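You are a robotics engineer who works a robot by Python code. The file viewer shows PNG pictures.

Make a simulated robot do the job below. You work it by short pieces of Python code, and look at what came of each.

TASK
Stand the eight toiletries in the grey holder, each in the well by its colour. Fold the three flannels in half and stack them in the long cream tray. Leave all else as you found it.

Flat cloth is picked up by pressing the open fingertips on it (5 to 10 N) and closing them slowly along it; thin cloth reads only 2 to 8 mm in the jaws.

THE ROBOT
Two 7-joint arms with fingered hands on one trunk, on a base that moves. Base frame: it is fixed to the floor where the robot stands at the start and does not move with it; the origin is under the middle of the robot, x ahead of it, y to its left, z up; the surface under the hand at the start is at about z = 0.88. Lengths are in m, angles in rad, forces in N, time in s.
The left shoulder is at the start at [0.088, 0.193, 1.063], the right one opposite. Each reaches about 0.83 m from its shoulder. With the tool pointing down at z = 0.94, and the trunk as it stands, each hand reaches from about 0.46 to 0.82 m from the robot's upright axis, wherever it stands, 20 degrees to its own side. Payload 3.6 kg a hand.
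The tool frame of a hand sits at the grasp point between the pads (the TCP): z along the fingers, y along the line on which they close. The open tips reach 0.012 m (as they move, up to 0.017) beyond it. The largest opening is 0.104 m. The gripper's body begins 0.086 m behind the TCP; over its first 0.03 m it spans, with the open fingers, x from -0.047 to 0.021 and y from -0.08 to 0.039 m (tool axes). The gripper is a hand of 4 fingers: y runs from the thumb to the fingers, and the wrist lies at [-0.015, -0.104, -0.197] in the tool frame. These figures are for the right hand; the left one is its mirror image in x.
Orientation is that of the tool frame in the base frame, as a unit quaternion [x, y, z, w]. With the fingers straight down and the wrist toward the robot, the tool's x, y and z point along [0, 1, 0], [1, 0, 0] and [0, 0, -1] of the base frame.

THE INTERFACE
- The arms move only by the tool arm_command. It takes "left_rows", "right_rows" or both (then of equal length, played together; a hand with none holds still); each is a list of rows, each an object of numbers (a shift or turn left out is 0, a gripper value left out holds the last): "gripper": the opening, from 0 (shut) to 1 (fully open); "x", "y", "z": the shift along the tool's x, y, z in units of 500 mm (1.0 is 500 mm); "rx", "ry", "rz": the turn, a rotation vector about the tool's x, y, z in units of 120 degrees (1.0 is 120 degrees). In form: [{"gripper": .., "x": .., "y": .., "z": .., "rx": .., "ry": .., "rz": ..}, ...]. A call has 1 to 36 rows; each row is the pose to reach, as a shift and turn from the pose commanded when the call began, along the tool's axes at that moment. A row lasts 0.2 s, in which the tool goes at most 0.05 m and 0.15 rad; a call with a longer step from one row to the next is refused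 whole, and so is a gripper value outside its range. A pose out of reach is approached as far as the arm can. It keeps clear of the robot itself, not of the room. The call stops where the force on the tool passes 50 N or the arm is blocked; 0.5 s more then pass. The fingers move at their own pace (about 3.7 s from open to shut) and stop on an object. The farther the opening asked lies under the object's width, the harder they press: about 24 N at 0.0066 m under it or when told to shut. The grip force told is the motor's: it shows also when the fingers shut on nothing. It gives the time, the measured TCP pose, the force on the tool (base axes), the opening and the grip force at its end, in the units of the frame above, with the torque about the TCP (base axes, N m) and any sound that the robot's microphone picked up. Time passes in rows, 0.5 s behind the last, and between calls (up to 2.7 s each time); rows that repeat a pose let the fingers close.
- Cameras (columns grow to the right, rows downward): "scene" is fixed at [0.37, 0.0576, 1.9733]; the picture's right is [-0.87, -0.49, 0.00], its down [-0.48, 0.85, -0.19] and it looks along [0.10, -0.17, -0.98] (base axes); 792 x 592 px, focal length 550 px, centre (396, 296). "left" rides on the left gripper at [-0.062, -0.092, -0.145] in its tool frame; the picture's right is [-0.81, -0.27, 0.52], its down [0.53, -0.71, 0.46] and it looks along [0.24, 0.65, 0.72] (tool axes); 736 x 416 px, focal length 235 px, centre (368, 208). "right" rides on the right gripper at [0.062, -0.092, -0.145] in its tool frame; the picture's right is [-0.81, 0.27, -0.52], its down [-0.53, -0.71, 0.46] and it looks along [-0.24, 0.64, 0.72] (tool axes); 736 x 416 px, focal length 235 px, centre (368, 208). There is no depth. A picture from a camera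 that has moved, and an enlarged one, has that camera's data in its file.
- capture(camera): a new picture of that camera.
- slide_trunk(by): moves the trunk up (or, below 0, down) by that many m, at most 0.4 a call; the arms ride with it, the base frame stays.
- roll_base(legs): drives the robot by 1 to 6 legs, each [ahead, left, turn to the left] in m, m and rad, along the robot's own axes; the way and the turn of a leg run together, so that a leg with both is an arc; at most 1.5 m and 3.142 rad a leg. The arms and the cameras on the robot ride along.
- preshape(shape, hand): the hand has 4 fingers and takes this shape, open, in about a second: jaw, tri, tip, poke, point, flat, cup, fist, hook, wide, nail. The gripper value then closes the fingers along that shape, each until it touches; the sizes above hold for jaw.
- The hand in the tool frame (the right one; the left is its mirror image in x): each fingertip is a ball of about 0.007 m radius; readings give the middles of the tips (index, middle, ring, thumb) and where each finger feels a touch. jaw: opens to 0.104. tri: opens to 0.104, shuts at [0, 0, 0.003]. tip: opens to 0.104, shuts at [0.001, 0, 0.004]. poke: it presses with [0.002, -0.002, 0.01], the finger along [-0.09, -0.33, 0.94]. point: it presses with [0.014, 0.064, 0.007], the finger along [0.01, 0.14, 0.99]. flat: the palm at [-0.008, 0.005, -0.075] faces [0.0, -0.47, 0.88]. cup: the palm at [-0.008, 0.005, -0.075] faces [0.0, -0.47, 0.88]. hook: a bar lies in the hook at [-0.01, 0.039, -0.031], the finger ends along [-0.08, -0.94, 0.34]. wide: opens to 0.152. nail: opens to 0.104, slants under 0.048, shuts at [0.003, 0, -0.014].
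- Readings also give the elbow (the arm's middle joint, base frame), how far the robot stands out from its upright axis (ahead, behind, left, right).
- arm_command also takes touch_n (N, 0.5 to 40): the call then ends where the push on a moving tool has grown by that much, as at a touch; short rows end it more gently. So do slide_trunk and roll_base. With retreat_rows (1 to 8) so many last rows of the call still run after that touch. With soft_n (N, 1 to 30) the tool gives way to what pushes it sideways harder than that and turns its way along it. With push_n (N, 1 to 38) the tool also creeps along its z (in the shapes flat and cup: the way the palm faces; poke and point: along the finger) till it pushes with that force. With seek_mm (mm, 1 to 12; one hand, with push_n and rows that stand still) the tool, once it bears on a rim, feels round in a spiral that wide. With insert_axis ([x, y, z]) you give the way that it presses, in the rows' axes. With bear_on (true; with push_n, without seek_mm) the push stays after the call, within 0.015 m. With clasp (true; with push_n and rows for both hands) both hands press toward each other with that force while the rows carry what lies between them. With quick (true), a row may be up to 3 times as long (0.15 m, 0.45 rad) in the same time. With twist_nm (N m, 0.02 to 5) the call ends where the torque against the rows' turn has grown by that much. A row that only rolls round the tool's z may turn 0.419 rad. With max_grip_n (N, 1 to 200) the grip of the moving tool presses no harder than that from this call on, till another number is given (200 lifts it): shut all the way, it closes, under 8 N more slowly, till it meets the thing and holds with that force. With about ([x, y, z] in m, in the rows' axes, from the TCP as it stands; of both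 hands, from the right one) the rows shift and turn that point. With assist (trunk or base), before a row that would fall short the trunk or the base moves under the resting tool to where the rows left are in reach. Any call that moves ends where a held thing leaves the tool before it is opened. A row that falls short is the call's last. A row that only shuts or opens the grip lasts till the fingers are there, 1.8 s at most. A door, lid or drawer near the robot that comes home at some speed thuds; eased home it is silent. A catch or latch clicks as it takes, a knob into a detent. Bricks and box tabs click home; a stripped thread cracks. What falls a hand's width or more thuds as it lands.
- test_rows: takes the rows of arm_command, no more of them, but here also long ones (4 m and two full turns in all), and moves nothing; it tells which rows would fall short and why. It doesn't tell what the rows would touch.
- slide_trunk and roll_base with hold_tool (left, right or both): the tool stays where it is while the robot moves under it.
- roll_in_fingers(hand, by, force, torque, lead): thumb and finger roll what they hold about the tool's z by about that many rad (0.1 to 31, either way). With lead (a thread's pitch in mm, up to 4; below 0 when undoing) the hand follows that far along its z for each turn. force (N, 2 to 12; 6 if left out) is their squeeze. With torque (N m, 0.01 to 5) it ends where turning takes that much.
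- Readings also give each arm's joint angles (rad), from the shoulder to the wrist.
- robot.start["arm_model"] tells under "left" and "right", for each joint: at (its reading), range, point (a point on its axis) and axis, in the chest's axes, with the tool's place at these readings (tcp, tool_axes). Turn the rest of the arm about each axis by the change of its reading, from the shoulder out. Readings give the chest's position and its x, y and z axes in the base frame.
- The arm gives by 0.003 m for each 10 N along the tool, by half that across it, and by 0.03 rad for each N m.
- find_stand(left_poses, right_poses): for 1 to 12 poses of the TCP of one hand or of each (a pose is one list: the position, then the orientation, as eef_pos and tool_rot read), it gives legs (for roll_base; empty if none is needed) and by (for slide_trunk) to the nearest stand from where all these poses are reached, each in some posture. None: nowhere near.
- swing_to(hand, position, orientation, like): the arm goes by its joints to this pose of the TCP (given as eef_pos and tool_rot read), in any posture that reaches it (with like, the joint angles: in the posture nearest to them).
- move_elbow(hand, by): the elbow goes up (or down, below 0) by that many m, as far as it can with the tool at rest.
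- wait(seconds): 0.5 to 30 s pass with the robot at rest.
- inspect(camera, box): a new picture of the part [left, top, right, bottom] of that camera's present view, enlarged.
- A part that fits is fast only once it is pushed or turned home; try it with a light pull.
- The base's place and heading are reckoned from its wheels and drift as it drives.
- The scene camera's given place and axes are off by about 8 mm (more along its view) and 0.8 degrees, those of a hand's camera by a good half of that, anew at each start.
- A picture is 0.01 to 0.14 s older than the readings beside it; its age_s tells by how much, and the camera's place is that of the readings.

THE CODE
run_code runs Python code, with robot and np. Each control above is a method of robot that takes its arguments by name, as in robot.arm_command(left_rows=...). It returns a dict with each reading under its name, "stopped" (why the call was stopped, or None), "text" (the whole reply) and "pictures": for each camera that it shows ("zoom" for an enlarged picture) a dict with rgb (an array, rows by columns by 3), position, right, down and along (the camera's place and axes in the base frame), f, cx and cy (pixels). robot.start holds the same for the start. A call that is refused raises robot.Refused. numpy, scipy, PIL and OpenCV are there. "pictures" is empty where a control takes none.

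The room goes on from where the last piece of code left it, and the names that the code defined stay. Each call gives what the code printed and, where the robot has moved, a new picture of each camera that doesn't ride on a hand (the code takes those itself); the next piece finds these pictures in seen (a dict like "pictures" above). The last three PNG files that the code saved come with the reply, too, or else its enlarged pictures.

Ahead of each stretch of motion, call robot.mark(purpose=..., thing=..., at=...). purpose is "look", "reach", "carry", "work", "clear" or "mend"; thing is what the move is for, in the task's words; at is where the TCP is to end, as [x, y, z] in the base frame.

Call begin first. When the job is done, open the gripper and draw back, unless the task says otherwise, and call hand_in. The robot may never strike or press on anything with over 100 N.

Request:
begin()

```text
The code runs in /workdir/runs/start0.
time: 0.0
left_eef_pos: [0.5279, 0.041, 1.1092]
left_tool_rot: [0.707, 0.707, -0.001, -0.002]
left_contact_force: [0.0, 0.0, 0.0]
left_wrist_torque: [0.0, 0.0, 0.0]
left_width: 0.1037
left_grasp_force: 0.1
left_shape: jaw
left_fingertips: [[-0.0057, 0.0577, 0.0032], [0.0102, 0.0592, 0.004], [0.0277, 0.0598, -0.0004], [-0.0003, -0.0587, 0.0018]]
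left_joint angles: [2.637, 0.482, -1.354, 1.714, 1.429, -1.724, 1.204]
left_elbow: [0.345, 0.312, 1.198]
right_eef_pos: [0.4347, -0.3866, 1.0652]
right_tool_rot: [0.707, 0.707, 0.0, 0.0]
right_contact_force: [0.0, 0.0, 0.0]
right_wrist_torque: [0.0, 0.0, 0.0]
right_width: 0.1037
right_grasp_force: 0.2
right_shape: jaw
right_fingertips: [[0.0065, 0.0584, 0.0035], [-0.0104, 0.059, 0.004], [-0.0274, 0.0587, 0.0], [-0.0006, -0.0584, 0.0029]]
right_joint angles: [1.042, 2.007, -0.058, 1.986, 1.874, -1.157, 0.386]
right_elbow: [0.059, -0.476, 1.193]
trunk travel left (down, up): [-0.292, 0.244]
robot x, y, heading: [0.0002, 0.0003, -0.002]
stands out: [0.6, 0.29, 0.38, 0.55]
chest position: [0.0715, -0.0, 1.0744]
chest axes: [[0.8227, 0.0, -0.5685], [0.0, 1.0, 0.0], [0.5685, 0.0, 0.8227]]
at 0 s; pictures: scene
```

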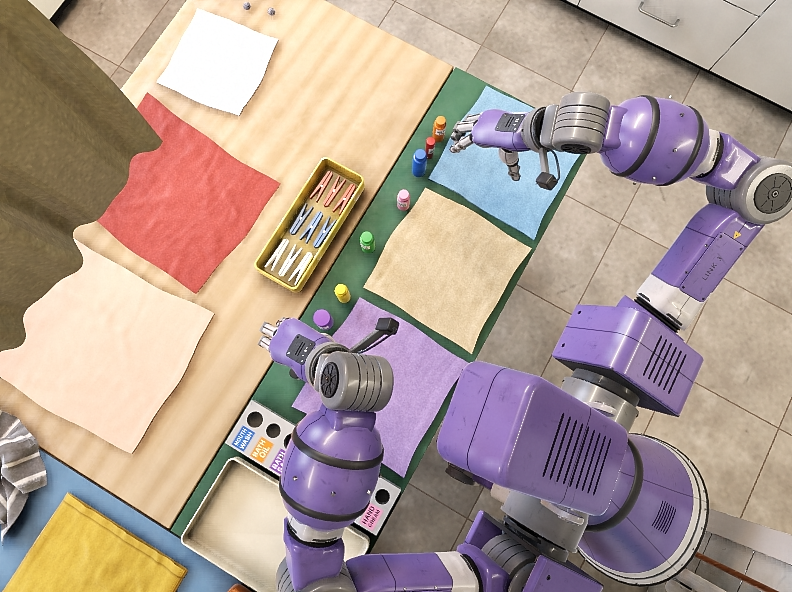

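```python
import numpy as np, json
from PIL import Image
print(robot.start.keys())
print({k:v for k,v in robot.start.items() if k not in ('pictures','text')})
for c,p in robot.start['pictures'].items(): print(c,{k:v for k,v in p.items() if k!='rgb'})
r=robot.capture(camera='left'); L=r['pictures']['left']; print({k:v for k,v in L.items() if k!='rgb'})
r=robot.capture(camera='right'); R=r['pictures']['right']; print({k:v for k,v in R.items() if k!='rgb'})
Image.fromarray(L['rgb']).resize((1472,832),Image.LANCZOS).save('l.png')
Image.fromarray(R['rgb']).resize((1472,832),Image.LANCZOS).save('r.png')
z=robot.inspect(camera='scene',box=[160,380,420,592])['pictures']['zoom']; print({k:v for k,v in z.items() if k!='rgb'}, z['rgb'].shape)
Image.fromarray(z['rgb']).save('z.png')
```

```text
dict_keys(['stopped', 'text', 'time', 'left_eef_pos', 'left_tool_rot', 'left_contact_force', 'left_wrist_torque', 'left_width', 'left_grasp_force', 'left_shape', 'left_fingertips', 'left_joint angles', 'left_elbow', 'right_eef_pos', 'right_tool_rot', 'right_contact_force', 'right_wrist_torque', 'right_width', 'right_grasp_force', 'right_shape', 'right_fingertips', 'right_joint angles', 'right_elbow', 'trunk travel left (down, up)', 'robot x, y, heading', 'stands out', 'chest position', 'chest axes', 'pictures', 'arm_model'])
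{'stopped': None, 'time': 0.0, 'left_eef_pos': [0.5279, 0.041, 1.1092], 'left_tool_rot': [0.707, 0.707, -0.001, -0.002], 'left_contact_force': [0.0, 0.0, 0.0], 'left_wrist_torque': [0.0, 0.0, 0.0], 'left_width': 0.1037, 'left_grasp_force': 0.1, 'left_shape': 'jaw', 'left_fingertips': [[-0.0057, 0.0577, 0.0032], [0.0102, 0.0592, 0.004], [0.0277, 0.0598, -0.0004], [-0.0003, -0.0587, 0.0018]], 'left_joint angles': [2.637, 0.482, -1.354, 1.714, 1.429, -1.724, 1.204], 'left_elbow': [0.345, 0.312, 1.198], 'right_eef_pos': [0.4347, -0.3866, 1.0652], 'right_tool_rot': [0.707, 0.707, 0.0, 0.0], 'right_contact_force': [0.0, 0.0, 0.0], 'right_wrist_torque': [0.0, 0.0, 0.0], 'right_width': 0.1037, 'right_grasp_force': 0.2, 'right_shape': 'jaw', 'right_fingertips': [[0.0065, 0.0584, 0.0035], [-0.0104, 0.059, 0.004], [-0.0274, 0.0587, 0.0], [-0.0006, -0.0584, 0.0029]], 'right_joint angles': [1.042, 2.007, -0.058, 1.986, 1.874, -1.157, 0.386], 'right_elbow': [0.059, -0.476, 1.193], 'trunk travel left (down, up)': [-0.292, 0.244], 'robot x, y, heading': [0.0002, 0.0003, -0.002], 'stands out': [0.6, 0.29, 0.38, 0.55], 'chest position': [0.0715, -0.0, 1.0744], 'chest axes': [[0.8227, 0.0, -0.5685], [0.0, 1.0, 0.0], [0.5685, 0.0, 0.8227]], 'arm_model': {'left': {'at': [2.63737, 0.48136, -1.3542, 1.71479, 1.42908, -1.72404, 1.20393], 'range': [[-1.15192, 2.96706], [-0.40143, 2.56563], [-2.56563, 2.56563], [0.03491, 2.51327], [-2.86234, 2.86234], [-2.00713, 2.00713], [-3.00197, 3.00197]], 'point': [[0.02, 0.1246, 0.0], [0.02, 0.1926, 0.0], [0.0601, 0.2359, 0.0726], [0.1545, 0.3118, 0.2567], [0.1641, 0.2365, 0.3165], [0.1579, 0.0557, 0.3916], [0.21, 0.0558, 0.3741]], 'axis': [[0.0, -1.0, 0.0], [-0.8756, 0.0, 0.4831], [-0.4282, -0.4631, -0.7761], [0.9032, -0.1905, -0.3846], [0.0315, 0.9231, -0.3833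], [-0.2962, -0.3576, -0.8856], [-0.9482, -0.0011, 0.3176]], 'slides': [False, False, False, False, False, False, False], 'tcp': [0.3557, 0.041, 0.2881], 'tool_axes': [[-0.0007, 1.0, 0.0014], [0.8243, -0.0002, 0.5661], [0.5661, 0.0015, -0.8243]]}, 'right': {'at': [1.04179, 2.00626, -0.05707, 1.98636, 1.87431, -1.15715, 0.38607], 'range': [[-1.15192, 2.96706], [-0.40143, 2.56563], [-2.56563, 2.56563], [0.03491, 2.51327], [-2.86234, 2.86234], [-2.00713, 2.00713], [-3.00197, 3.00197]], 'point': [[0.02, -0.1246, 0.0], [0.02, -0.1926, 0.0], [-0.0141, -0.2775, 0.0199], [-0.0776, -0.4762, 0.0908], [-0.0211, -0.469, 0.1689], [0.1059, -0.4016, 0.3018], [0.1581, -0.4016, 0.2845]], 'axis': [[0.0, -1.0, 0.0], [-0.5046, 0.0, -0.8634], [-0.3642, -0.9067, 0.2129], [-0.7527, 0.4212, 0.506], [0.6488, 0.344, 0.6788], [0.1182, -0.9267, 0.3566], [0.9491, -0.0002, -0.315]], 'slides': [False, False, False, False, False, False, False], 'tcp': [0.304, -0.3866, 0.1989], 'tool_axes': [[0.0004, 1.0, 0.0007], [0.8228, -0.0007, 0.5684], [0.5684, 0.0004, -0.8228]]}}}
scene {'position': array([0.37  , 0.0576, 1.9733]), 'right': array([-0.8713, -0.4908,  0.    ]), 'down': array([-0.4814,  0.8546, -0.1945]), 'along': array([ 0.0955, -0.1695, -0.9809]), 'f': 549.6, 'cx': 396.0, 'cy': 296.0, 'age_s': 0.118}
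right {'position': array([ 0.3436, -0.323 ,  1.2101]), 'right': array([ 0.2733, -0.8111,  0.5172]), 'down': array([-0.7131, -0.5317, -0.4568]), 'along': array([ 0.6455, -0.2439, -0.7238]), 'f': 235.0, 'cx': 368.0, 'cy': 208.0, 'age_s': 0.094}
left {'position': array([ 0.4368, -0.0218,  1.2531]), 'right': array([-0.2763, -0.8092, -0.5185]), 'down': array([-0.7135,  0.5341, -0.4535]), 'along': array([ 0.6439,  0.2446, -0.725 ]), 'f': 235.0, 'cx': 368.0, 'cy': 208.0, 'age_s': 0.102}
{'position': array([ 0.4368, -0.0218,  1.2531]), 'right': array([-0.2763, -0.8092, -0.5185]), 'down': array([-0.7135,  0.5341, -0.4535]), 'along': array([ 0.6439,  0.2446, -0.725 ]), 'f': 235.0, 'cx': 368.0, 'cy': 208.0, 'age_s': 0.102}
{'position': array([ 0.3436, -0.323 ,  1.2101]), 'right': array([ 0.2733, -0.8111,  0.5172]), 'down': array([-0.7131, -0.5317, -0.4568]), 'along': array([ 0.6455, -0.2439, -0.7238]), 'f': 235.0, 'cx': 368.0, 'cy': 208.0, 'age_s': 0.094}
{'position': array([0.37  , 0.0576, 1.9733]), 'right': array([-0.8713, -0.4908,  0.    ]), 'down': array([-0.4814,  0.8546, -0.1945]), 'along': array([ 0.0955, -0.1695, -0.9809]), 'f': 1534.7, 'cx': 692.0, 'cy': -234.6, 'age_s': 0.118} (592, 792, 3)
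at 0 s; pictures: l.png, r.png, z.png
```

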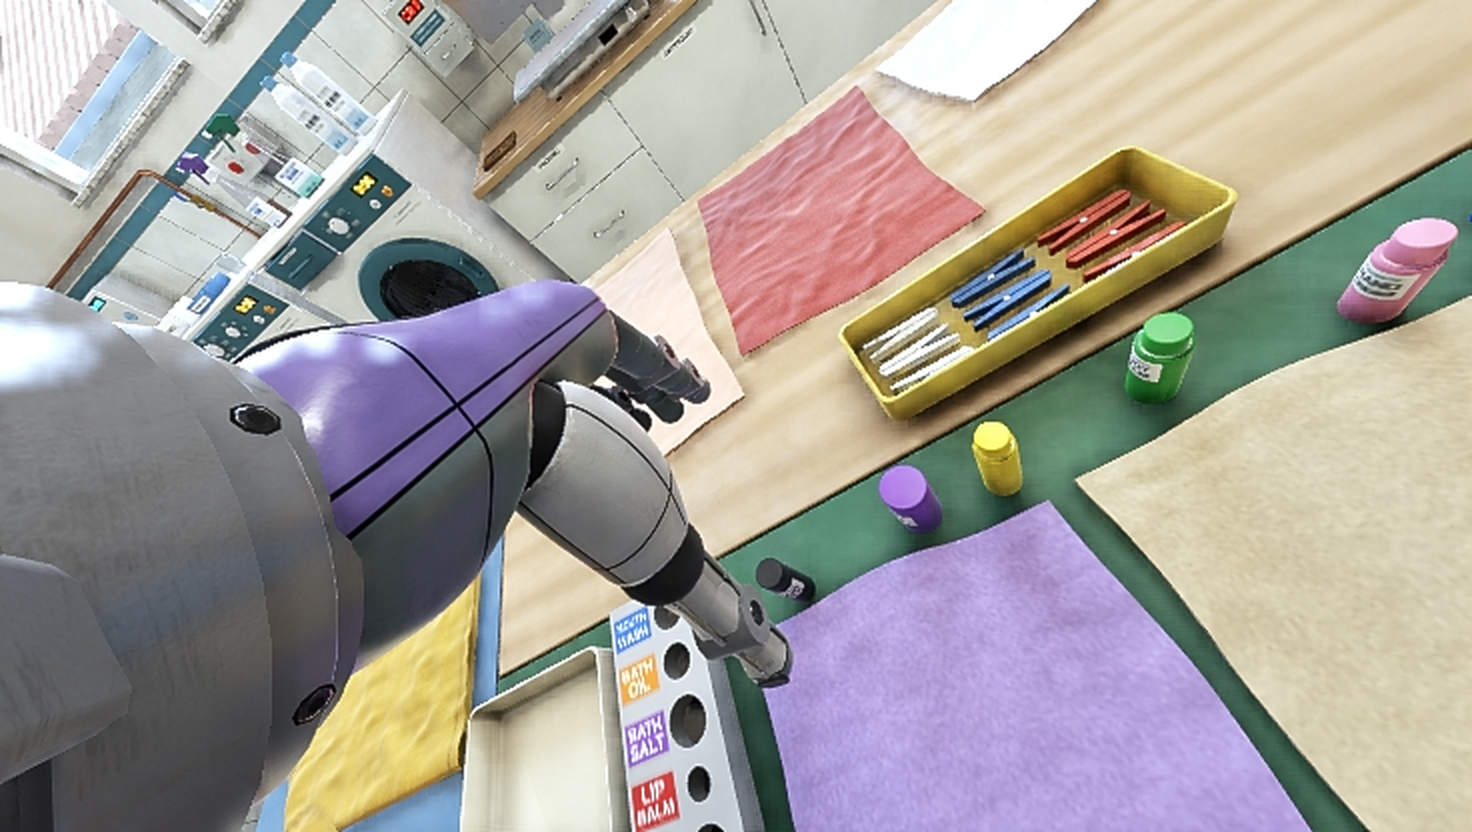

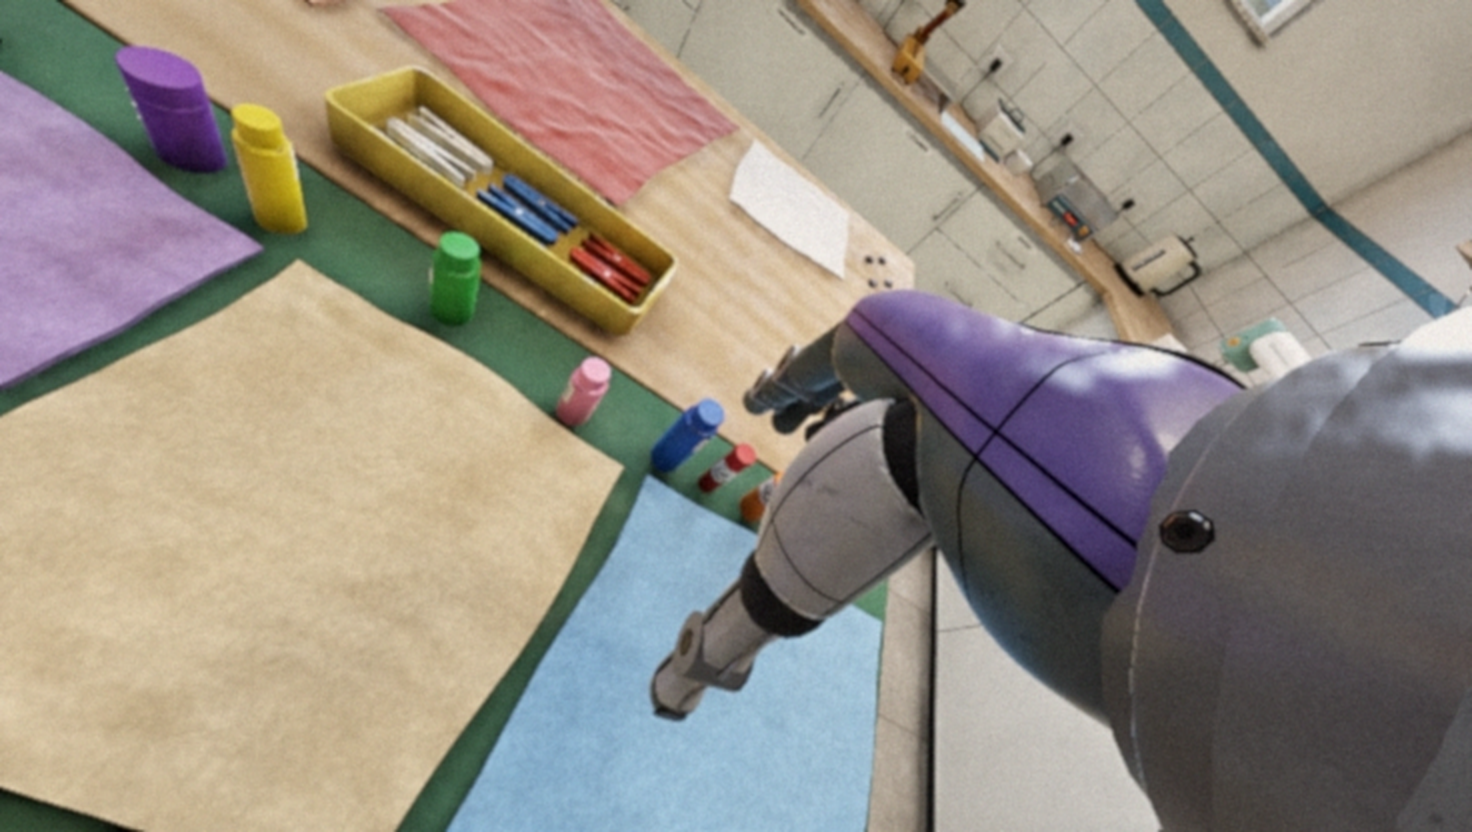

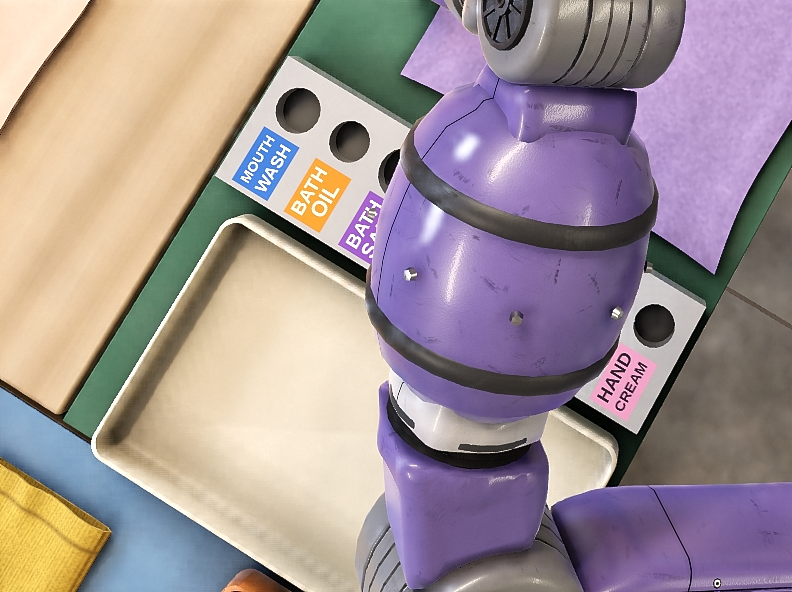

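```python
from scipy.spatial.transform import Rotation as Rot
import cv2
np.set_printoptions(precision=4,suppress=True,linewidth=160)
S0=robot.start['pictures']['scene']; L0=L; R0=R
def ray(p,u,v):
    d=np.array(p['along'])+np.array(p['right'])*(u-p['cx'])/p['f']+np.array(p['down'])*(v-p['cy'])/p['f']
    return np.array(p['position']),d/np.linalg.norm(d)
def onz(p,u,v,z):
    o,d=ray(p,u,v); return o+d*(z-o[2])/d[2]
def proj(p,X):
    d=np.array(X)-np.array(p['position']); a=d@p['along']
    return np.array([p['cx']+p['f']*(d@p['right'])/a,p['cy']+p['f']*(d@p['down'])/a])
def tri(obs):
    A=np.zeros((3,3));b=np.zeros(3)
    for p,u,v in obs:
        o,d=ray(p,u,v);M=np.eye(3)-np.outer(d,d);A+=M;b+=M@o
    X=np.linalg.solve(A,b)
    return X,[np.round(proj(p,X)-[u,v],1) for p,u,v in obs]
def ortho(p,z,x0,x1,y0,y1,res=0.001,grid=0.05):
    # picture up = +x, left=+y
    xs=np.arange(x1,x0,-res);ys=np.arange(y1,y0,-res)
    X,Y=np.meshgrid(xs,ys,indexing='ij')
    D=np.stack([X,Y,np.full_like(X,z)],-1)-np.array(p['position'])
    a=D@p['along']; a=np.where(a>1e-3,a,1e-3)
    u=p['cx']+p['f']*(D@p['right'])/a; v=p['cy']+p['f']*(D@p['down'])/a
    im=cv2.remap(np.ascontiguousarray(p['rgb']),(u-0.5).astype('f4'),(v-0.5).astype('f4'),cv2.INTER_CUBIC)
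    if grid:
        ov=im.copy()
        for x in np.arange(np.ceil(x0/grid)*grid,x1,grid):
            r_=int(round((x1-x)/res)); cv2.line(ov,(0,r_),(im.shape[1],r_),(255,255,255),1)
        for y in np.arange(np.ceil(y0/grid)*grid,y1,grid):
            c=int(round((y1-y)/res)); cv2.line(ov,(c,0),(c,im.shape[0]),(255,255,255),1)
        im=cv2.addWeighted(im,0.7,ov,0.3,0)
        for x in np.arange(np.ceil(x0/grid)*grid,x1,grid):
            r_=int(round((x1-x)/res)); cv2.putText(im,'%.2f'%x,(2,r_-2),0,0.4,(255,0,0),1)
        for y in np.arange(np.ceil(y0/grid)*grid,y1,grid):
            c=int(round((y1-y)/res)); cv2.putText(im,'%.2f'%y,(c+2,12),0,0.4,(255,0,0),1)
    return im
def save(im,n): Image.fromarray(im).save(n)
def zoom(cam,box):
    return robot.inspect(camera=cam,box=box)['pictures']['zoom']
save(ortho(S0,0.88,0.15,0.85,-0.7,0.7),'o.png')
Z1=zoom('scene',[340,100,500,220]);Z2=zoom('scene',[280,210,440,340])
save(Z1['rgb'],'z1.png');save(Z2['rgb'],'z2.png')
for z in (Z1,Z2): print({k:v for k,v in z.items() if k!='rgb'})
```

```text
{'position': array([0.37  , 0.0576, 1.9733]), 'right': array([-0.8713, -0.4908,  0.    ]), 'down': array([-0.4814,  0.8546, -0.1945]), 'along': array([ 0.0955, -0.1695, -0.9809]), 'f': 2711.3, 'cx': 277.6, 'cy': 966.9, 'age_s': 0.118}
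{'position': array([0.37  , 0.0576, 1.9733]), 'right': array([-0.8713, -0.4908,  0.    ]), 'down': array([-0.4814,  0.8546, -0.1945]), 'along': array([ 0.0955, -0.1695, -0.9809]), 'f': 2502.8, 'cx': 559.9, 'cy': 391.6, 'age_s': 0.118}
at 0 s; pictures: o.png, z1.png, z2.png
```

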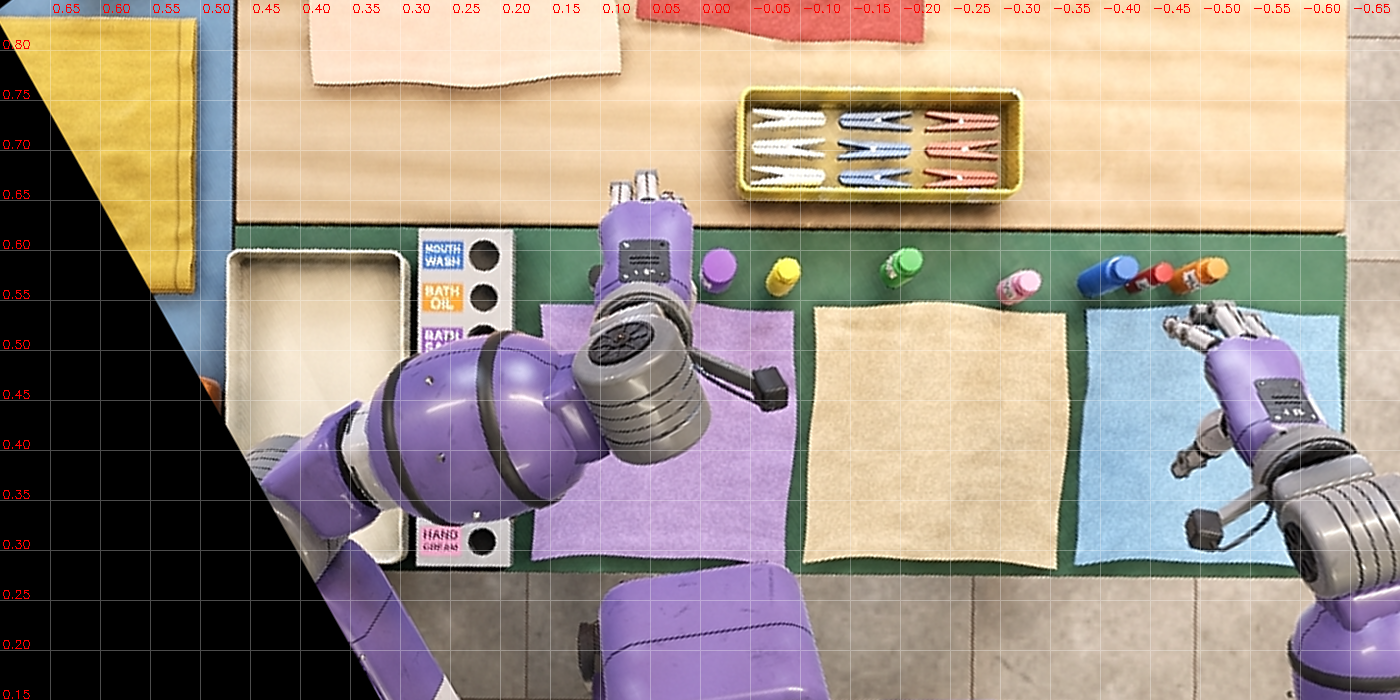

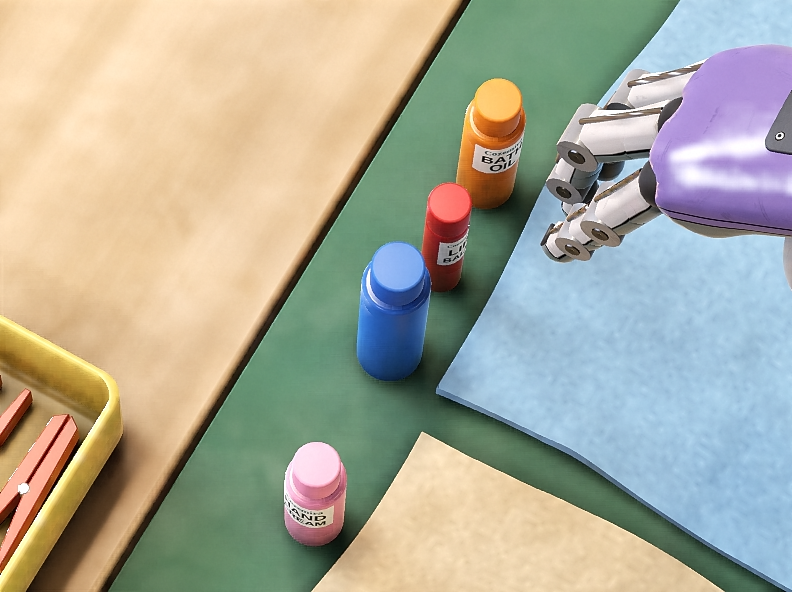

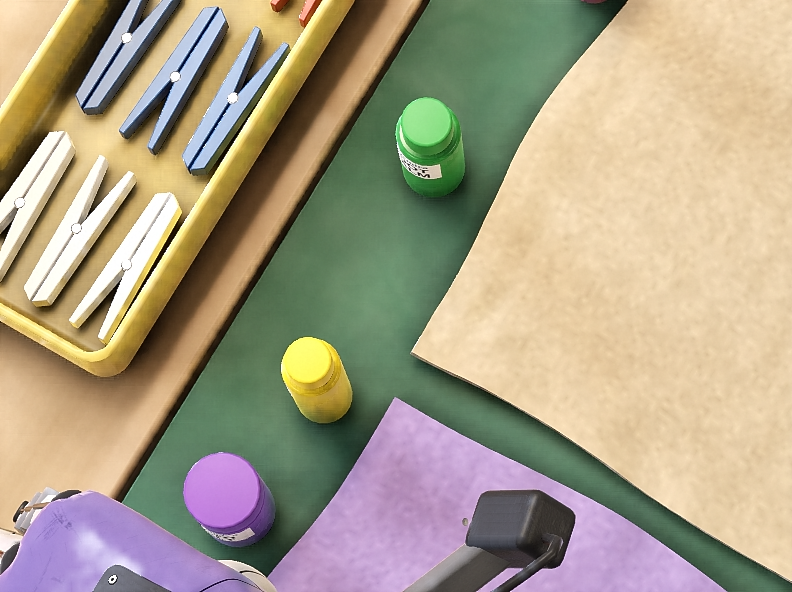

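```python
Z3=zoom('left',[360,190,540,320]);Z4=zoom('left',[270,280,450,416]);Z5=zoom('left',[540,80,736,230])
save(Z3['rgb'],'z3.png');save(Z4['rgb'],'z4.png');save(Z5['rgb'],'z5.png')
for z in (Z3,Z4,Z5): print({k:v for k,v in z.items() if k in('f','cx','cy')},z['rgb'].shape)
```

```text
{'f': 751.9, 'cx': 105.6, 'cy': 57.6} (416, 736, 3)
{'f': 718.8, 'cx': 392.5, 'cy': -220.2} (416, 736, 3)
{'f': 651.7, 'cx': -284.6, 'cy': 355.0} (416, 736, 3)
at 0 s; pictures: z3.png, z4.png, z5.png
```

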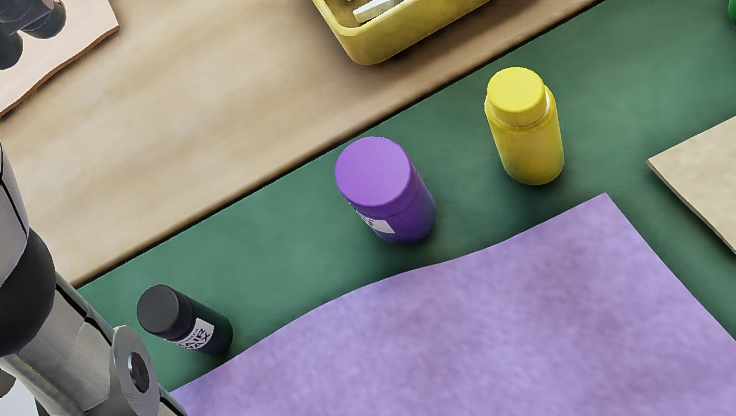

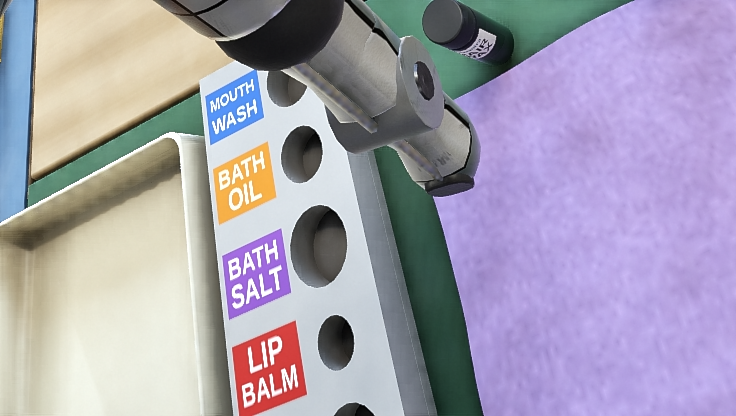

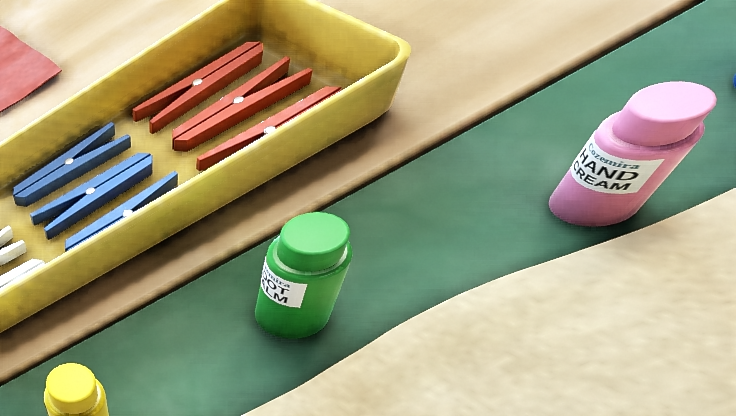

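```python
Z6=zoom('right',[40,10,260,170]);Z7=zoom('right',[260,165,420,275]);Z8=zoom('scene',[215,390,335,490])
save(Z6['rgb'],'z6.png');save(Z7['rgb'],'z7.png');save(Z8['rgb'],'z8.png')
for z in (Z6,Z7,Z8): print({k:v for k,v in z.items() if k in('f','cx','cy')},z['rgb'].shape)
```

```text
{'f': 610.9, 'cx': 934.8, 'cy': 514.8} (416, 736, 3)
{'f': 888.7, 'cx': 473.9, 'cy': 162.6} (416, 736, 3)
{'f': 3253.6, 'cx': 1112.3, 'cy': -556.5} (592, 792, 3)
at 0 s; pictures: z6.png, z7.png, z8.png
```

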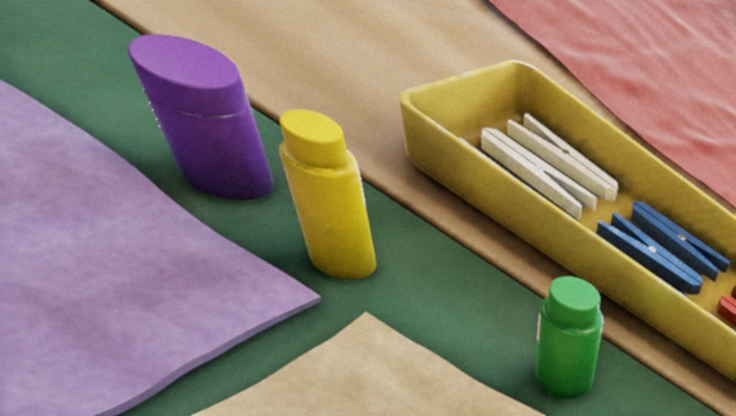

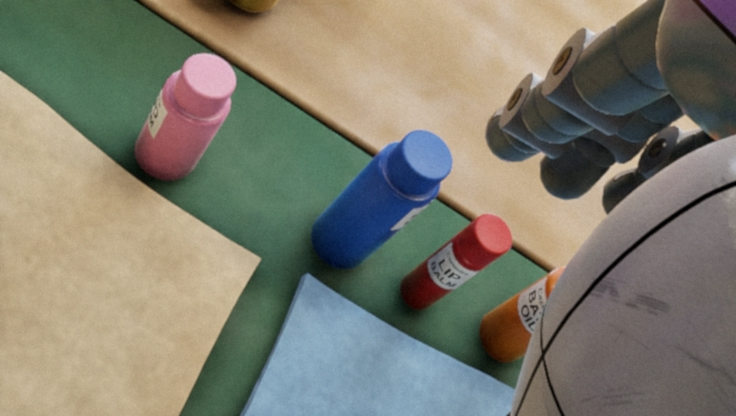

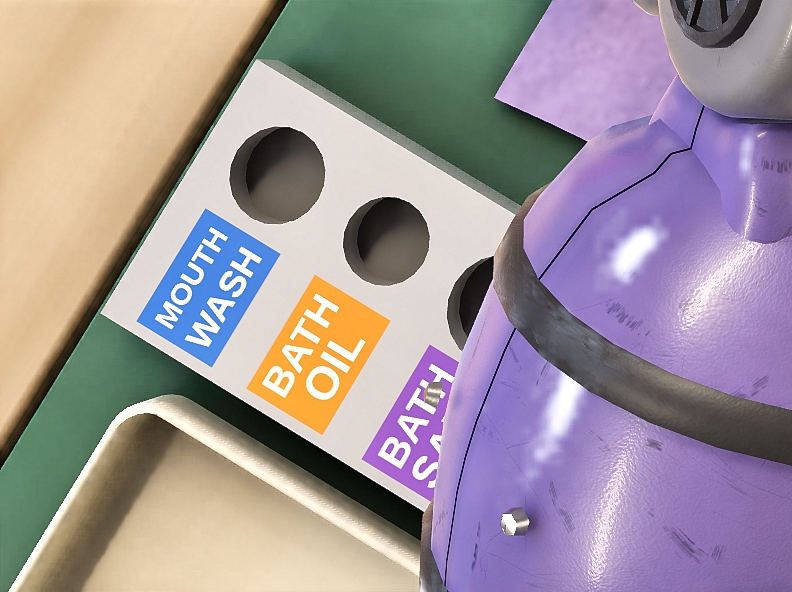

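```python
from scipy.optimize import least_squares
OBS=[]  # name, cam, pic meta, u, v
def meta(p): return {k:p[k] for k in ('position','right','down','along','f','cx','cy')}
def add(name,cam,p,u,v,s=1.0): OBS.append((name,cam,meta(p),u,v,s))
for n,l in {
 'c_purple':[('scene',Z2,222,492),('left',Z3,373,172),('right',Z6,183,63)],
 'c_yellow':[('scene',Z2,308,360),('left',Z3,516,90),('right',Z6,311,127)],
 'c_green':[('scene',Z2,427,122),('left',Z5,315,233),('right',Z6,574,294)],
 'c_pink':[('scene',Z1,317,464),('left',Z5,672,102),('right',Z7,209,76)],
 'c_blue':[('scene',Z1,398,266),('right',Z7,427,155)],
 'c_red':[('scene',Z1,449,203),('right',Z7,493,234)],
 't_beigeFL':[('scene',Z2,412,353),('left',Z3,646,160),('right',Z6,367,312)],
 't_purpleFR':[('scene',Z2,395,397),('left',Z3,606,193),('right',Z6,320,296)],
 't_beigeFR':[('scene',Z1,421,432),('right',Z7,261,258)],
 't_blueFL':[('scene',Z1,437,389),('right',Z7,307,273)],
 'h_orange':[('scene',Z8,386,241),('left',Z4,302,154)],
 'h_o1':[('scene',Z8,315,275),('left',Z4,268,142)],
 'h_o2':[('scene',Z8,390,317),('left',Z4,276,196)],
 'h_o3':[('scene',Z8,322,435),('left',Z4,220,223)],
 'h_o4':[('scene',Z8,247,390),('left',Z4,213,169)],
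 'h_b2':[('scene',Z8,281,251),('left',Z4,264,118)],
 'h_b3':[('scene',Z8,213,367),('left',Z4,211,144)],
 'h_b4':[('scene',Z8,137,322),('left',Z4,205,96)],
 'h_FL':[('scene',Z8,101,314),('left',Z4,199,81)],
 'peg_b1':[('scene',Z2,126,37),('left',Z5,69,161)],
 'peg_b2':[('scene',Z2,175,76),('left',Z5,90,191),('right',Z6,653,249)],
 'peg_b3':[('scene',Z2,233,98),('left',Z5,128,213)],
 'peg_r3':[('scene',Z1,24,488),('left',Z5,270,130)],
 }.items():
    for c,p,u,v in l: add(n,c,p,u,v)
CAL={c:np.zeros(6) for c in ('scene','left','right')}
def corr(p,cam,cal=None):
    c=(cal or CAL)[cam]
    Rm=np.array([p['right'],p['down'],p['along']]).T
    U,_,Vt=np.linalg.svd(Rm); Rm=U@Vt
    R2=Rm@Rot.from_rotvec(c[3:]).as_matrix()
    q=dict(p); q['position']=np.array(p['position'])+Rm@c[:3]; q['right'],q['down'],q['along']=R2.T
    return q
PTS={}; PRI=[]  # (name, axis, value, sigma)
def bundle(verbose=True):
    global CAL,PTS
    names=sorted({o[0] for o in OBS})
    X0=[]
    for n in names:
        ob=[(corr(o[2],o[1]),o[3],o[4]) for o in OBS if o[0]==n]
        X0.append(PTS[n] if n in PTS else (tri(ob)[0] if len(ob)>1 else onz(*ob[0],0.9)))
    idx={n:i for i,n in enumerate(names)}
    cams=['scene','left','right']
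    def f(x):
        cal={c:x[6*i:6*i+6] for i,c in enumerate(cams)}; P=x[18:].reshape(-1,3); res=[]; cache={}
        for n,c,p,u,v,s in OBS:
            k=(c,p['f'],p['cx'],p['cy'],tuple(p['position']))
            if k not in cache: cache[k]=corr(p,c,cal)
            q=cache[k]; dist=np.linalg.norm(P[idx[n]]-q['position'])
            sg=s*np.hypot(1.0,0.0003*p['f']/dist)
            res+=list((proj(q,P[idx[n]])-[u,v])/sg)
        res+=list(cal['scene']/[.005,.005,.008,.008,.008,.008])
        for c in cams[1:]: res+=list(cal[c]/[.003,.003,.004,.005,.005,.005])
        for pre,sg in (('h_',0.0003),('t_',0.001)):
            zz=np.array([P[idx[n],2] for n in names if n.startswith(pre)]); res+=list((zz-zz.mean())/sg)
        for n,a,val,sg in PRI: res.append((P[idx[n],a]-val)/sg)
        return np.array(res)
    x0=np.concatenate([CAL[c] for c in cams]+X0)
    s=least_squares(f,x0,x_scale=0.001,loss='soft_l1')
    CAL={c:s.x[6*i:6*i+6] for i,c in enumerate(cams)}; PTS={n:s.x[18+3*i:21+3*i] for n,i in idx.items()}
    cov=np.linalg.inv(s.jac.T@s.jac); sd=np.sqrt(np.diag(cov))
    r=f(s.x)
    print('rms',np.sqrt(np.mean(r**2)))
    for c in cams: print(c,CAL[c])
    for i,o in enumerate(OBS):
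        if np.abs(r[2*i:2*i+2]).max()>2.2: print('  out',o[0],o[1],r[2*i:2*i+2])
    if verbose:
        for n,i in idx.items(): print(n,PTS[n],sd[18+3*i:21+3*i])
bundle()
```

```text
rms 0.5203892956632086
scene [-0.0001  0.0024 -0.0002 -0.0009 -0.0008  0.0102]
left [ 0.0007  0.0016 -0.0034 -0.0007  0.0114 -0.0002]
right [ 0.0013 -0.0018  0.0045  0.002  -0.0014 -0.0003]
c_blue [ 0.5645 -0.3903  0.9553] [0.0047 0.0037 0.0059]
c_green [ 0.5759 -0.1925  0.9438] [0.0045 0.0028 0.0058]
c_pink [ 0.5561 -0.3073  0.9352] [0.0045 0.0032 0.0059]
c_purple [ 0.5743 -0.0128  0.9322] [0.0045 0.0031 0.0061]
c_red [ 0.5627 -0.4329  0.9381] [0.0048 0.0041 0.0062]
c_yellow [ 0.5672 -0.0767  0.9513] [0.0044 0.0028 0.0058]
h_FL [0.6185 0.2784 0.9067] [0.0049 0.0054 0.0065]
h_b2 [0.5784 0.2345 0.9068] [0.0046 0.0049 0.0065]
h_b3 [0.579  0.275  0.9067] [0.0046 0.0053 0.0065]
h_b4 [0.6073 0.275  0.9068] [0.0048 0.0053 0.0065]
h_o1 [0.5651 0.2354 0.9067] [0.0045 0.0049 0.0065]
h_o2 [0.5374 0.2352 0.9068] [0.0043 0.0049 0.0065]
h_o3 [0.5379 0.2758 0.9067] [0.0044 0.0052 0.0065]
h_o4 [0.5658 0.2757 0.9067] [0.0046 0.0053 0.0065]
h_orange [0.5508 0.2154 0.9067] [0.0044 0.0047 0.0065]
peg_b1 [ 0.7273 -0.1755  0.8871] [0.0059 0.0032 0.0069]
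peg_b2 [ 0.6987 -0.1703  0.8862] [0.0056 0.003  0.0066]
peg_b3 [ 0.6698 -0.1738  0.8878] [0.0054 0.0031 0.0069]
peg_r3 [ 0.6688 -0.256   0.8861] [0.0055 0.0033 0.0069]
t_beigeFL [ 0.5422 -0.1108  0.8816] [0.0044 0.0028 0.0065]
t_beigeFR [ 0.5341 -0.3623  0.8785] [0.0046 0.0036 0.0068]
t_blueFL [ 0.5377 -0.3823  0.8797] [0.0046 0.0038 0.0066]
t_purpleFR [ 0.5388 -0.0905  0.879 ] [0.0043 0.0029 0.0065]
at 0 s; pictures: none, as the robot has not moved
```

```python
def C(p,cam): return corr(p,cam)
def diam(p,cam,a,b,X):
    q=C(p,cam); o,d1=ray(q,*a); o,d2=ray(q,*b)
    return np.arccos(d1@d2)*np.linalg.norm(np.array(X)-o)
print('well blue',np.linalg.norm(onz(C(Z8,'scene'),230,175,.9067)-onz(C(Z8,'scene'),325,175,.9067)), onz(C(Z8,'scene'),277.5,175,.9067))
print('well orange',np.linalg.norm(onz(C(Z8,'scene'),343,241,.9067)-onz(C(Z8,'scene'),429.5,241,.9067)))
for n,uv in dict(purple=(318.5,246),red=(336,342)).items(): print(n,onz(C(Z4,'left'),*uv,.9067))
print('pink well',onz(C(z if False else S0,'scene'),160+654/2.792-11.8,380+325/2.792,.9067))
print('blue',diam(Z1,'scene',(357,345),(425,352),[.5645,-.39,.89]))
print('orange',diam(Z1,'scene',(457,175),(516,182),[.5645,-.47,.89]))
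print('red',diam(Z1,'scene',(423,245),(465,250),[.5645,-.43,.90]))
print('pink',diam(Z1,'scene',(284,500),(346,502),[.556,-.307,.91]))
print('green',diam(Z2,'scene',(397,150),(463,143),[.576,-.19,.92]))
print('yellow',diam(Z2,'scene',(285,385),(343,365),[.567,-.077,.93]))
print('purple',diam(Z2,'scene',(183,492),(261,492),[.574,-.013,.93]))
print('black',diam(Z3,'left',(147,330),(168,286),[.565,.08,.93]))
for zz in (.93,.94,.95): print(zz,'black',onz(C(Z3,'left'),158,308,zz),'orange',onz(C(Z1,'scene'),498,100,zz))
print('black base',onz(C(Z3,'left'),213,335,.877),'orange base',onz(C(Z1,'scene'),486,182,.877),'blue base',onz(C(Z1,'scene'),390,350,.877))
save(ortho(C(L0,'left'),0.9067,0.42,0.66,0.12,0.36,res=0.0003,grid=0.02),'o1.png')
save(ortho(C(S0,'scene'),0.88,0.2,0.7,-0.7,0.55,res=0.001),'o.png')
print(robot.start['text'])
```

```text
well blue 0.030429412497169454 [0.5921 0.2147 0.9067]
well orange 0.0275958774799891
purple [0.507  0.2157 0.9067]
red [0.4678 0.2162 0.9067]
pink well [0.3132 0.2191 0.9067]
blue 0.029194669214496614
orange 0.025608908251811006
red 0.017988739602174054
pink 0.025700607219139596
green 0.029015926221954647
yellow 0.026005543713801885
purple 0.032583627682217134
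black 0.021644453707811397
0.93 black [0.5685 0.1039 0.93  ] orange [ 0.5681 -0.4875  0.93  ]
0.94 black [0.5644 0.1    0.94  ] orange [ 0.5662 -0.4822  0.94  ]
0.95 black [0.5602 0.0961 0.95  ] orange [ 0.5643 -0.477   0.95  ]
black base [0.5639 0.1007 0.877 ] orange base [ 0.5646 -0.4783  0.877 ] blue base [ 0.5642 -0.3892  0.877 ]
time: 0.0
left_eef_pos: [0.5279, 0.041, 1.1092]
left_tool_rot: [0.707, 0.707, -0.001, -0.002]
left_contact_force: [0.0, 0.0, 0.0]
left_wrist_torque: [0.0, 0.0, 0.0]
left_width: 0.1037
left_grasp_force: 0.1
left_shape: jaw
left_fingertips: [[-0.0057, 0.0577, 0.0032], [0.0102, 0.0592, 0.004], [0.0277, 0.0598, -0.0004], [-0.0003, -0.0587, 0.0018]]
left_joint angles: [2.637, 0.482, -1.354, 1.714, 1.429, -1.724, 1.204]
left_elbow: [0.345, 0.312, 1.198]
right_eef_pos: [0.4347, -0.3866, 1.0652]
right_tool_rot: [0.707, 0.707, 0.0, 0.0]
right_contact_force: [0.0, 0.0, 0.0]
right_wrist_torque: [0.0, 0.0, 0.0]
right_width: 0.1037
right_grasp_force: 0.2
right_shape: jaw
right_fingertips: [[0.0065, 0.0584, 0.0035], [-0.0104, 0.059, 0.004], [-0.0274, 0.0587, 0.0], [-0.0006, -0.0584, 0.0029]]
right_joint angles: [1.042, 2.007, -0.058, 1.986, 1.874, -1.157, 0.386]
right_elbow: [0.059, -0.476, 1.193]
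trunk travel left (down, up): [-0.292, 0.244]
robot x, y, heading: [0.0002, 0.0003, -0.002]
stands out: [0.6, 0.29, 0.38, 0.55]
chest position: [0.0715, -0.0, 1.0744]
chest axes: [[0.8227, 0.0, -0.5685], [0.0, 1.0, 0.0], [0.5685, 0.0, 0.8227]]
at 0 s; pictures: o1.png, o.png
```

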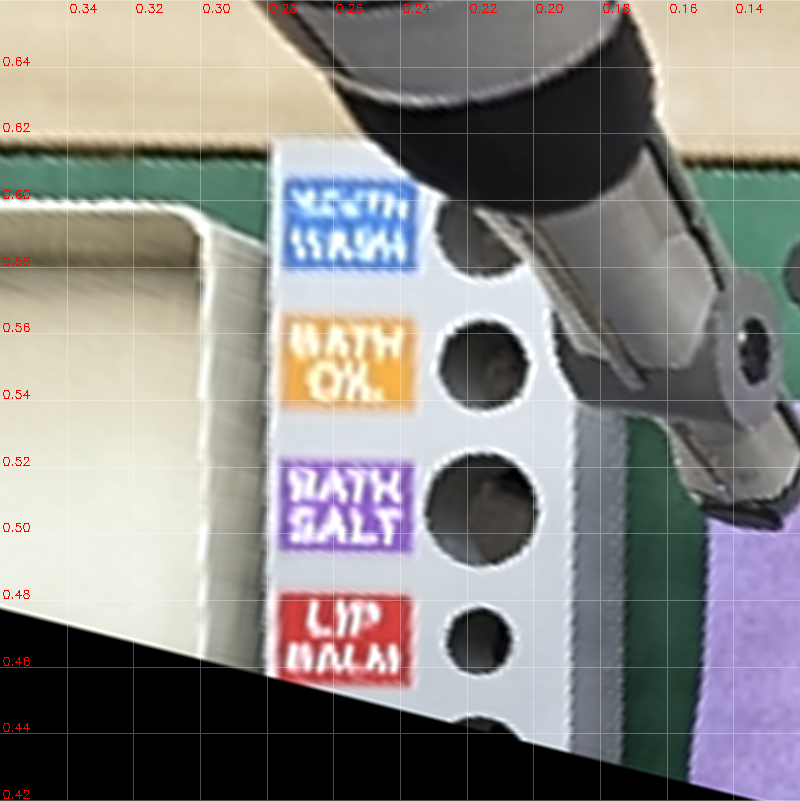

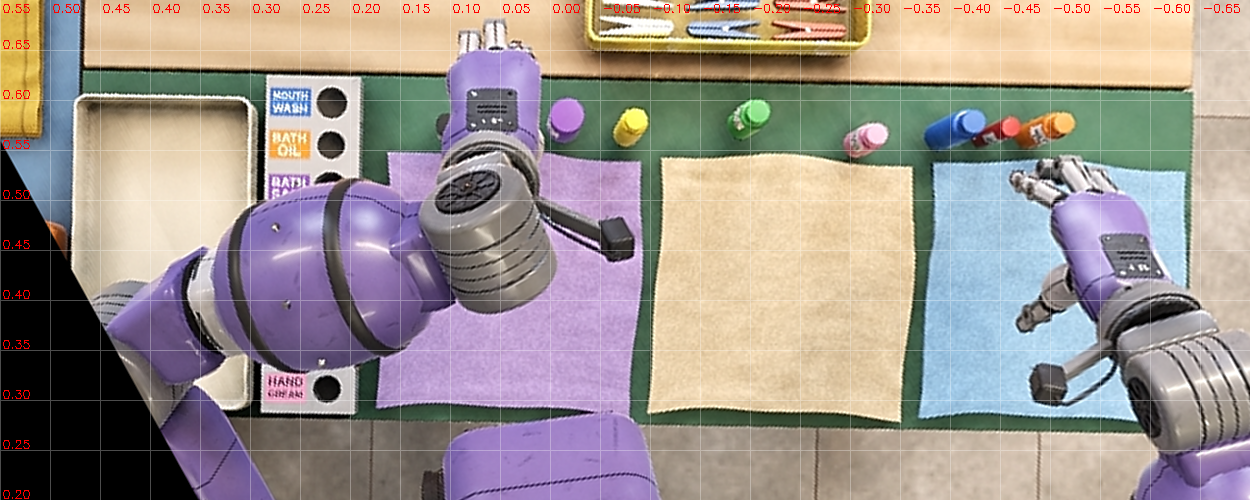

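```python
AM=robot.start['arm_model']
ST=dict(robot.start)
def Rdown(yaw,tilt=0,roll=0):
    # yaw: direction of tool y in the base; tilt: about tool x ; roll about tool y
    R0_=Rot.from_matrix(np.array([[0,1,0],[1,0,0],[0,0,-1.]]).T)
    return Rot.from_euler('z',yaw,degrees=True)*R0_*Rot.from_euler('x',tilt,degrees=True)*Rot.from_euler('y',roll,degrees=True)
def fk(hand,q,full=False):
    m=AM[hand]; Rm=np.eye(3); t=np.zeros(3); pts=[]
    for i in range(7):
        a=np.array(m['axis'][i]);a=a/np.linalg.norm(a);p=np.array(m['point'][i])
        pts.append(Rm@p+t)
        Ri=Rot.from_rotvec(a*(q[i]-m['at'][i])).as_matrix()
        t=Rm@(p-Ri@p)+t; Rm=Rm@Ri
    P=Rm@np.array(m['tcp'])+t; RR=Rm@np.array(m['tool_axes']).T
    return (P,RR,pts) if full else (P,RR)
def chest(st=None,dbase=(0,0,0)):
    st=st or ST
    Rc=np.array(st['chest axes']).T; pc=np.array(st['chest position'])
    Rz=Rot.from_euler('z',dbase[2]).as_matrix()
    return Rz@pc+[dbase[0],dbase[1],0],Rz@Rc
def ik(hand,P,R_,q0=None,dbase=(0,0,0)):
    pc,Rc=chest(dbase=dbase); Pl=Rc.T@(np.array(P)-pc); Rl=Rc.T@R_.as_matrix()
    rg=np.array(AM[hand]['range']); q0=np.array(ST[hand+'_joint angles'] if q0 is None else q0)
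    def f(q):
        p,r=fk(hand,q)
        mg=np.minimum(q-rg[:,0],rg[:,1]-q)
        return np.concatenate([(p-Pl)*100,Rot.from_matrix(r@Rl.T).as_rotvec()*30,0.03*(q-q0),0.5*np.maximum(0.4-mg,0)])
    s=least_squares(f,np.clip(q0,rg[:,0]+1e-3,rg[:,1]-1e-3),bounds=(rg[:,0],rg[:,1]))
    q=s.x; e=f(q); mg=np.minimum(q-rg[:,0],rg[:,1]-q)
    pts=[Rc@p+pc for p in fk(hand,q,True)[2]]
    return q,np.linalg.norm(e[:3])/100,mg.min(),pts[3]
print(chest()[1]@fk('left',ST['left_joint angles'])[0]+chest()[0])
for hand,yaws in (('left',(-90,-60)),('right',(90,60))):
  for db in ((0,0,0),(-0.1,0,0)):
    for P in ([.592,.215,.94],[.468,.215,.93],[.313,.218,.93],[.313,.218,1.0]):
        for yw in yaws:
            q,e,mg,el=ik(hand,P,Rdown(yw),dbase=db); print(hand,db,P,yw,np.round(q,2),'err %.3f mg %.2f'%(e,mg),np.round(el,2))
def pose(P,R_): return [float(v) for v in list(P)+list(R_.as_quat())]
print(robot.find_stand(left_poses=[pose(P,Rdown(-80)) for P in ([.507,.215,.93],[.313,.218,.93],[.313,.218,1.0],[.556,-.307,.93],[.564,.1,.93])],right_poses=[pose([.592,.215,.94],Rdown(70)),pose([.468,.215,.94],Rdown(70)),pose([.564,-.478,.94],Rdown(0))])['text'])
```

```text
[0.5282 0.0413 1.1092]
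left (0, 0, 0) [0.592, 0.215, 0.94] -90 [ 2.12  0.74 -1.18  1.12  1.98 -1.61 -1.13] err 0.000 mg 0.40 [0.34 0.38 1.06]
left (0, 0, 0) [0.592, 0.215, 0.94] -60 [ 2.05  0.91 -1.14  1.46  1.77 -1.33 -0.52] err 0.000 mg 0.68 [0.3  0.42 1.05]
left (0, 0, 0) [0.468, 0.215, 0.93] -90 [ 1.96  1.12 -1.09  1.8   2.05 -1.46 -0.87] err 0.000 mg 0.55 [0.25 0.46 1.04]
left (0, 0, 0) [0.468, 0.215, 0.93] -60 [ 2.18  1.29 -1.36  2.03  1.86 -1.15 -0.32] err 0.000 mg 0.49 [0.2  0.48 1.07]
left (0, 0, 0) [0.313, 0.218, 0.93] -90 [ 2.44  1.59 -1.58  2.37  2.21 -1.29 -0.79] err 0.000 mg 0.14 [0.11 0.51 1.07]
left (0, 0, 0) [0.313, 0.218, 0.93] -60 [ 1.55  1.81 -0.71  2.51  2.07 -0.98 -0.35] err 0.007 mg 0.00 [0.06 0.5  1.11]
left (0, 0, 0) [0.313, 0.218, 1.0] -90 [ 2.48  1.51 -1.36  2.28  2.35 -1.44 -0.67] err 0.000 mg 0.23 [0.13 0.5  1.08]
left (0, 0, 0) [0.313, 0.218, 1.0] -60 [ 1.11  1.27  0.27  2.45  2.03 -1.62  0.04] err 0.000 mg 0.07 [0.15 0.49 1.  ]
left (-0.1, 0, 0) [0.592, 0.215, 0.94] -90 [ 2.31  0.3  -1.68  0.2   2.31 -1.67 -1.59] err 0.022 mg 0.16 [0.29 0.26 1.1 ]
left (-0.1, 0, 0) [0.592, 0.215, 0.94] -60 [ 2.15  0.52 -1.1   0.72  1.7  -1.43 -0.87] err 0.000 mg 0.57 [0.27 0.33 1.07]
left (-0.1, 0, 0) [0.468, 0.215, 0.93] -90 [ 2.01  0.81 -1.06  1.29  1.93 -1.61 -1.05] err 0.000 mg 0.40 [0.22 0.4  1.04]
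left (-0.1, 0, 0) [0.468, 0.215, 0.93] -60 [ 2.04  0.99 -1.17  1.59  1.79 -1.28 -0.47] err 0.000 mg 0.73 [0.18 0.44 1.05]
left (-0.1, 0, 0) [0.313, 0.218, 0.93] -90 [ 2.1   1.3  -1.27  2.02  2.13 -1.35 -0.85] err 0.000 mg 0.50 [0.1  0.49 1.06]
left (-0.1, 0, 0) [0.313, 0.218, 0.93] -60 [ 2.31  1.44 -1.48  2.23  1.89 -1.11 -0.28] err 0.000 mg 0.29 [0.06 0.5  1.07]
left (-0.1, 0, 0) [0.313, 0.218, 1.0] -90 [ 2.13  1.22 -1.06  1.94  2.19 -1.54 -0.73] err 0.000 mg 0.47 [0.12 0.48 1.07]
left (-0.1, 0, 0) [0.313, 0.218, 1.0] -60 [ 2.36  1.38 -1.29  2.14  2.   -1.3  -0.21] err 0.000 mg 0.37 [0.07 0.49 1.09]
right (0, 0, 0) [0.592, 0.215, 0.94] 90 [-0.89  2.57  1.57  1.77  1.87 -0.69 -0.43] err 0.161 mg 0.00 [ 0.36 -0.34  1.09]
right (0, 0, 0) [0.592, 0.215, 0.94] 60 [-0.88  2.57  1.57  1.85  1.4  -0.7   0.36] err 0.153 mg 0.00 [ 0.36 -0.34  1.09]
right (0, 0, 0) [0.468, 0.215, 0.93] 90 [-0.87  2.57  1.57  2.    1.72 -0.7  -0.14] err 0.128 mg 0.00 [ 0.36 -0.34  1.09]
right (0, 0, 0) [0.468, 0.215, 0.93] 60 [-0.86  2.57  1.57  2.1   1.27 -0.78  0.64] err 0.126 mg 0.00 [ 0.36 -0.34  1.09]
right (0, 0, 0) [0.313, 0.218, 0.93] 90 [-0.82  2.57  1.57  2.33  1.51 -0.69  0.29] err 0.122 mg 0.00 [ 0.36 -0.34  1.1 ]
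right (0, 0, 0) [0.313, 0.218, 0.93] 60 [-0.78  2.57  1.57  2.42  1.17 -0.85  1.01] err 0.129 mg 0.00 [ 0.36 -0.34  1.11]
right (0, 0, 0) [0.313, 0.218, 1.0] 90 [-0.55  2.57  1.57  2.29  1.82 -0.66  0.23] err 0.121 mg 0.00 [ 0.34 -0.34  1.18]
right (0, 0, 0) [0.313, 0.218, 1.0] 60 [-0.47  2.57  1.57  2.37  1.49 -0.78  0.98] err 0.128 mg 0.00 [ 0.33 -0.34  1.2 ]
right (-0.1, 0, 0) [0.592, 0.215, 0.94] 90 [-0.91  2.57  1.57  1.62  1.94 -0.67 -0.61] err 0.201 mg 0.00 [ 0.27 -0.34  1.08]
right (-0.1, 0, 0) [0.592, 0.215, 0.94] 60 [-0.91  2.57  1.57  1.69  1.47 -0.62  0.17] err 0.190 mg 0.00 [ 0.27 -0.34  1.08]
right (-0.1, 0, 0) [0.468, 0.215, 0.93] 90 [-0.9   2.57  1.57  1.81  1.83 -0.69 -0.38] err 0.153 mg 0.00 [ 0.26 -0.34  1.08]
right (-0.1, 0, 0) [0.468, 0.215, 0.93] 60 [-0.9   2.57  1.57  1.9   1.36 -0.71  0.42] err 0.146 mg 0.00 [ 0.26 -0.34  1.08]
right (-0.1, 0, 0) [0.313, 0.218, 0.93] 90 [-0.86  2.57  1.57  2.11  1.65 -0.7   0.01] err 0.123 mg 0.00 [ 0.26 -0.34  1.09]
right (-0.1, 0, 0) [0.313, 0.218, 0.93] 60 [-0.84  2.57  1.57  2.21  1.23 -0.81  0.78] err 0.124 mg 0.00 [ 0.26 -0.34  1.1 ]
right (-0.1, 0, 0) [0.313, 0.218, 1.0] 90 [-0.66  2.57  1.57  2.08  1.87 -0.71 -0.03] err 0.124 mg 0.00 [ 0.25 -0.34  1.15]
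right (-0.1, 0, 0) [0.313, 0.218, 1.0] 60 [-0.62  2.57  1.57  2.18  1.47 -0.79  0.74] err 0.125 mg 0.00 [ 0.25 -0.34  1.16]
legs: [[0.15, -0.075, 0.0], [0.0, 0.0, 0.262]]
by: 0.2
at 0 s; pictures: scene
```

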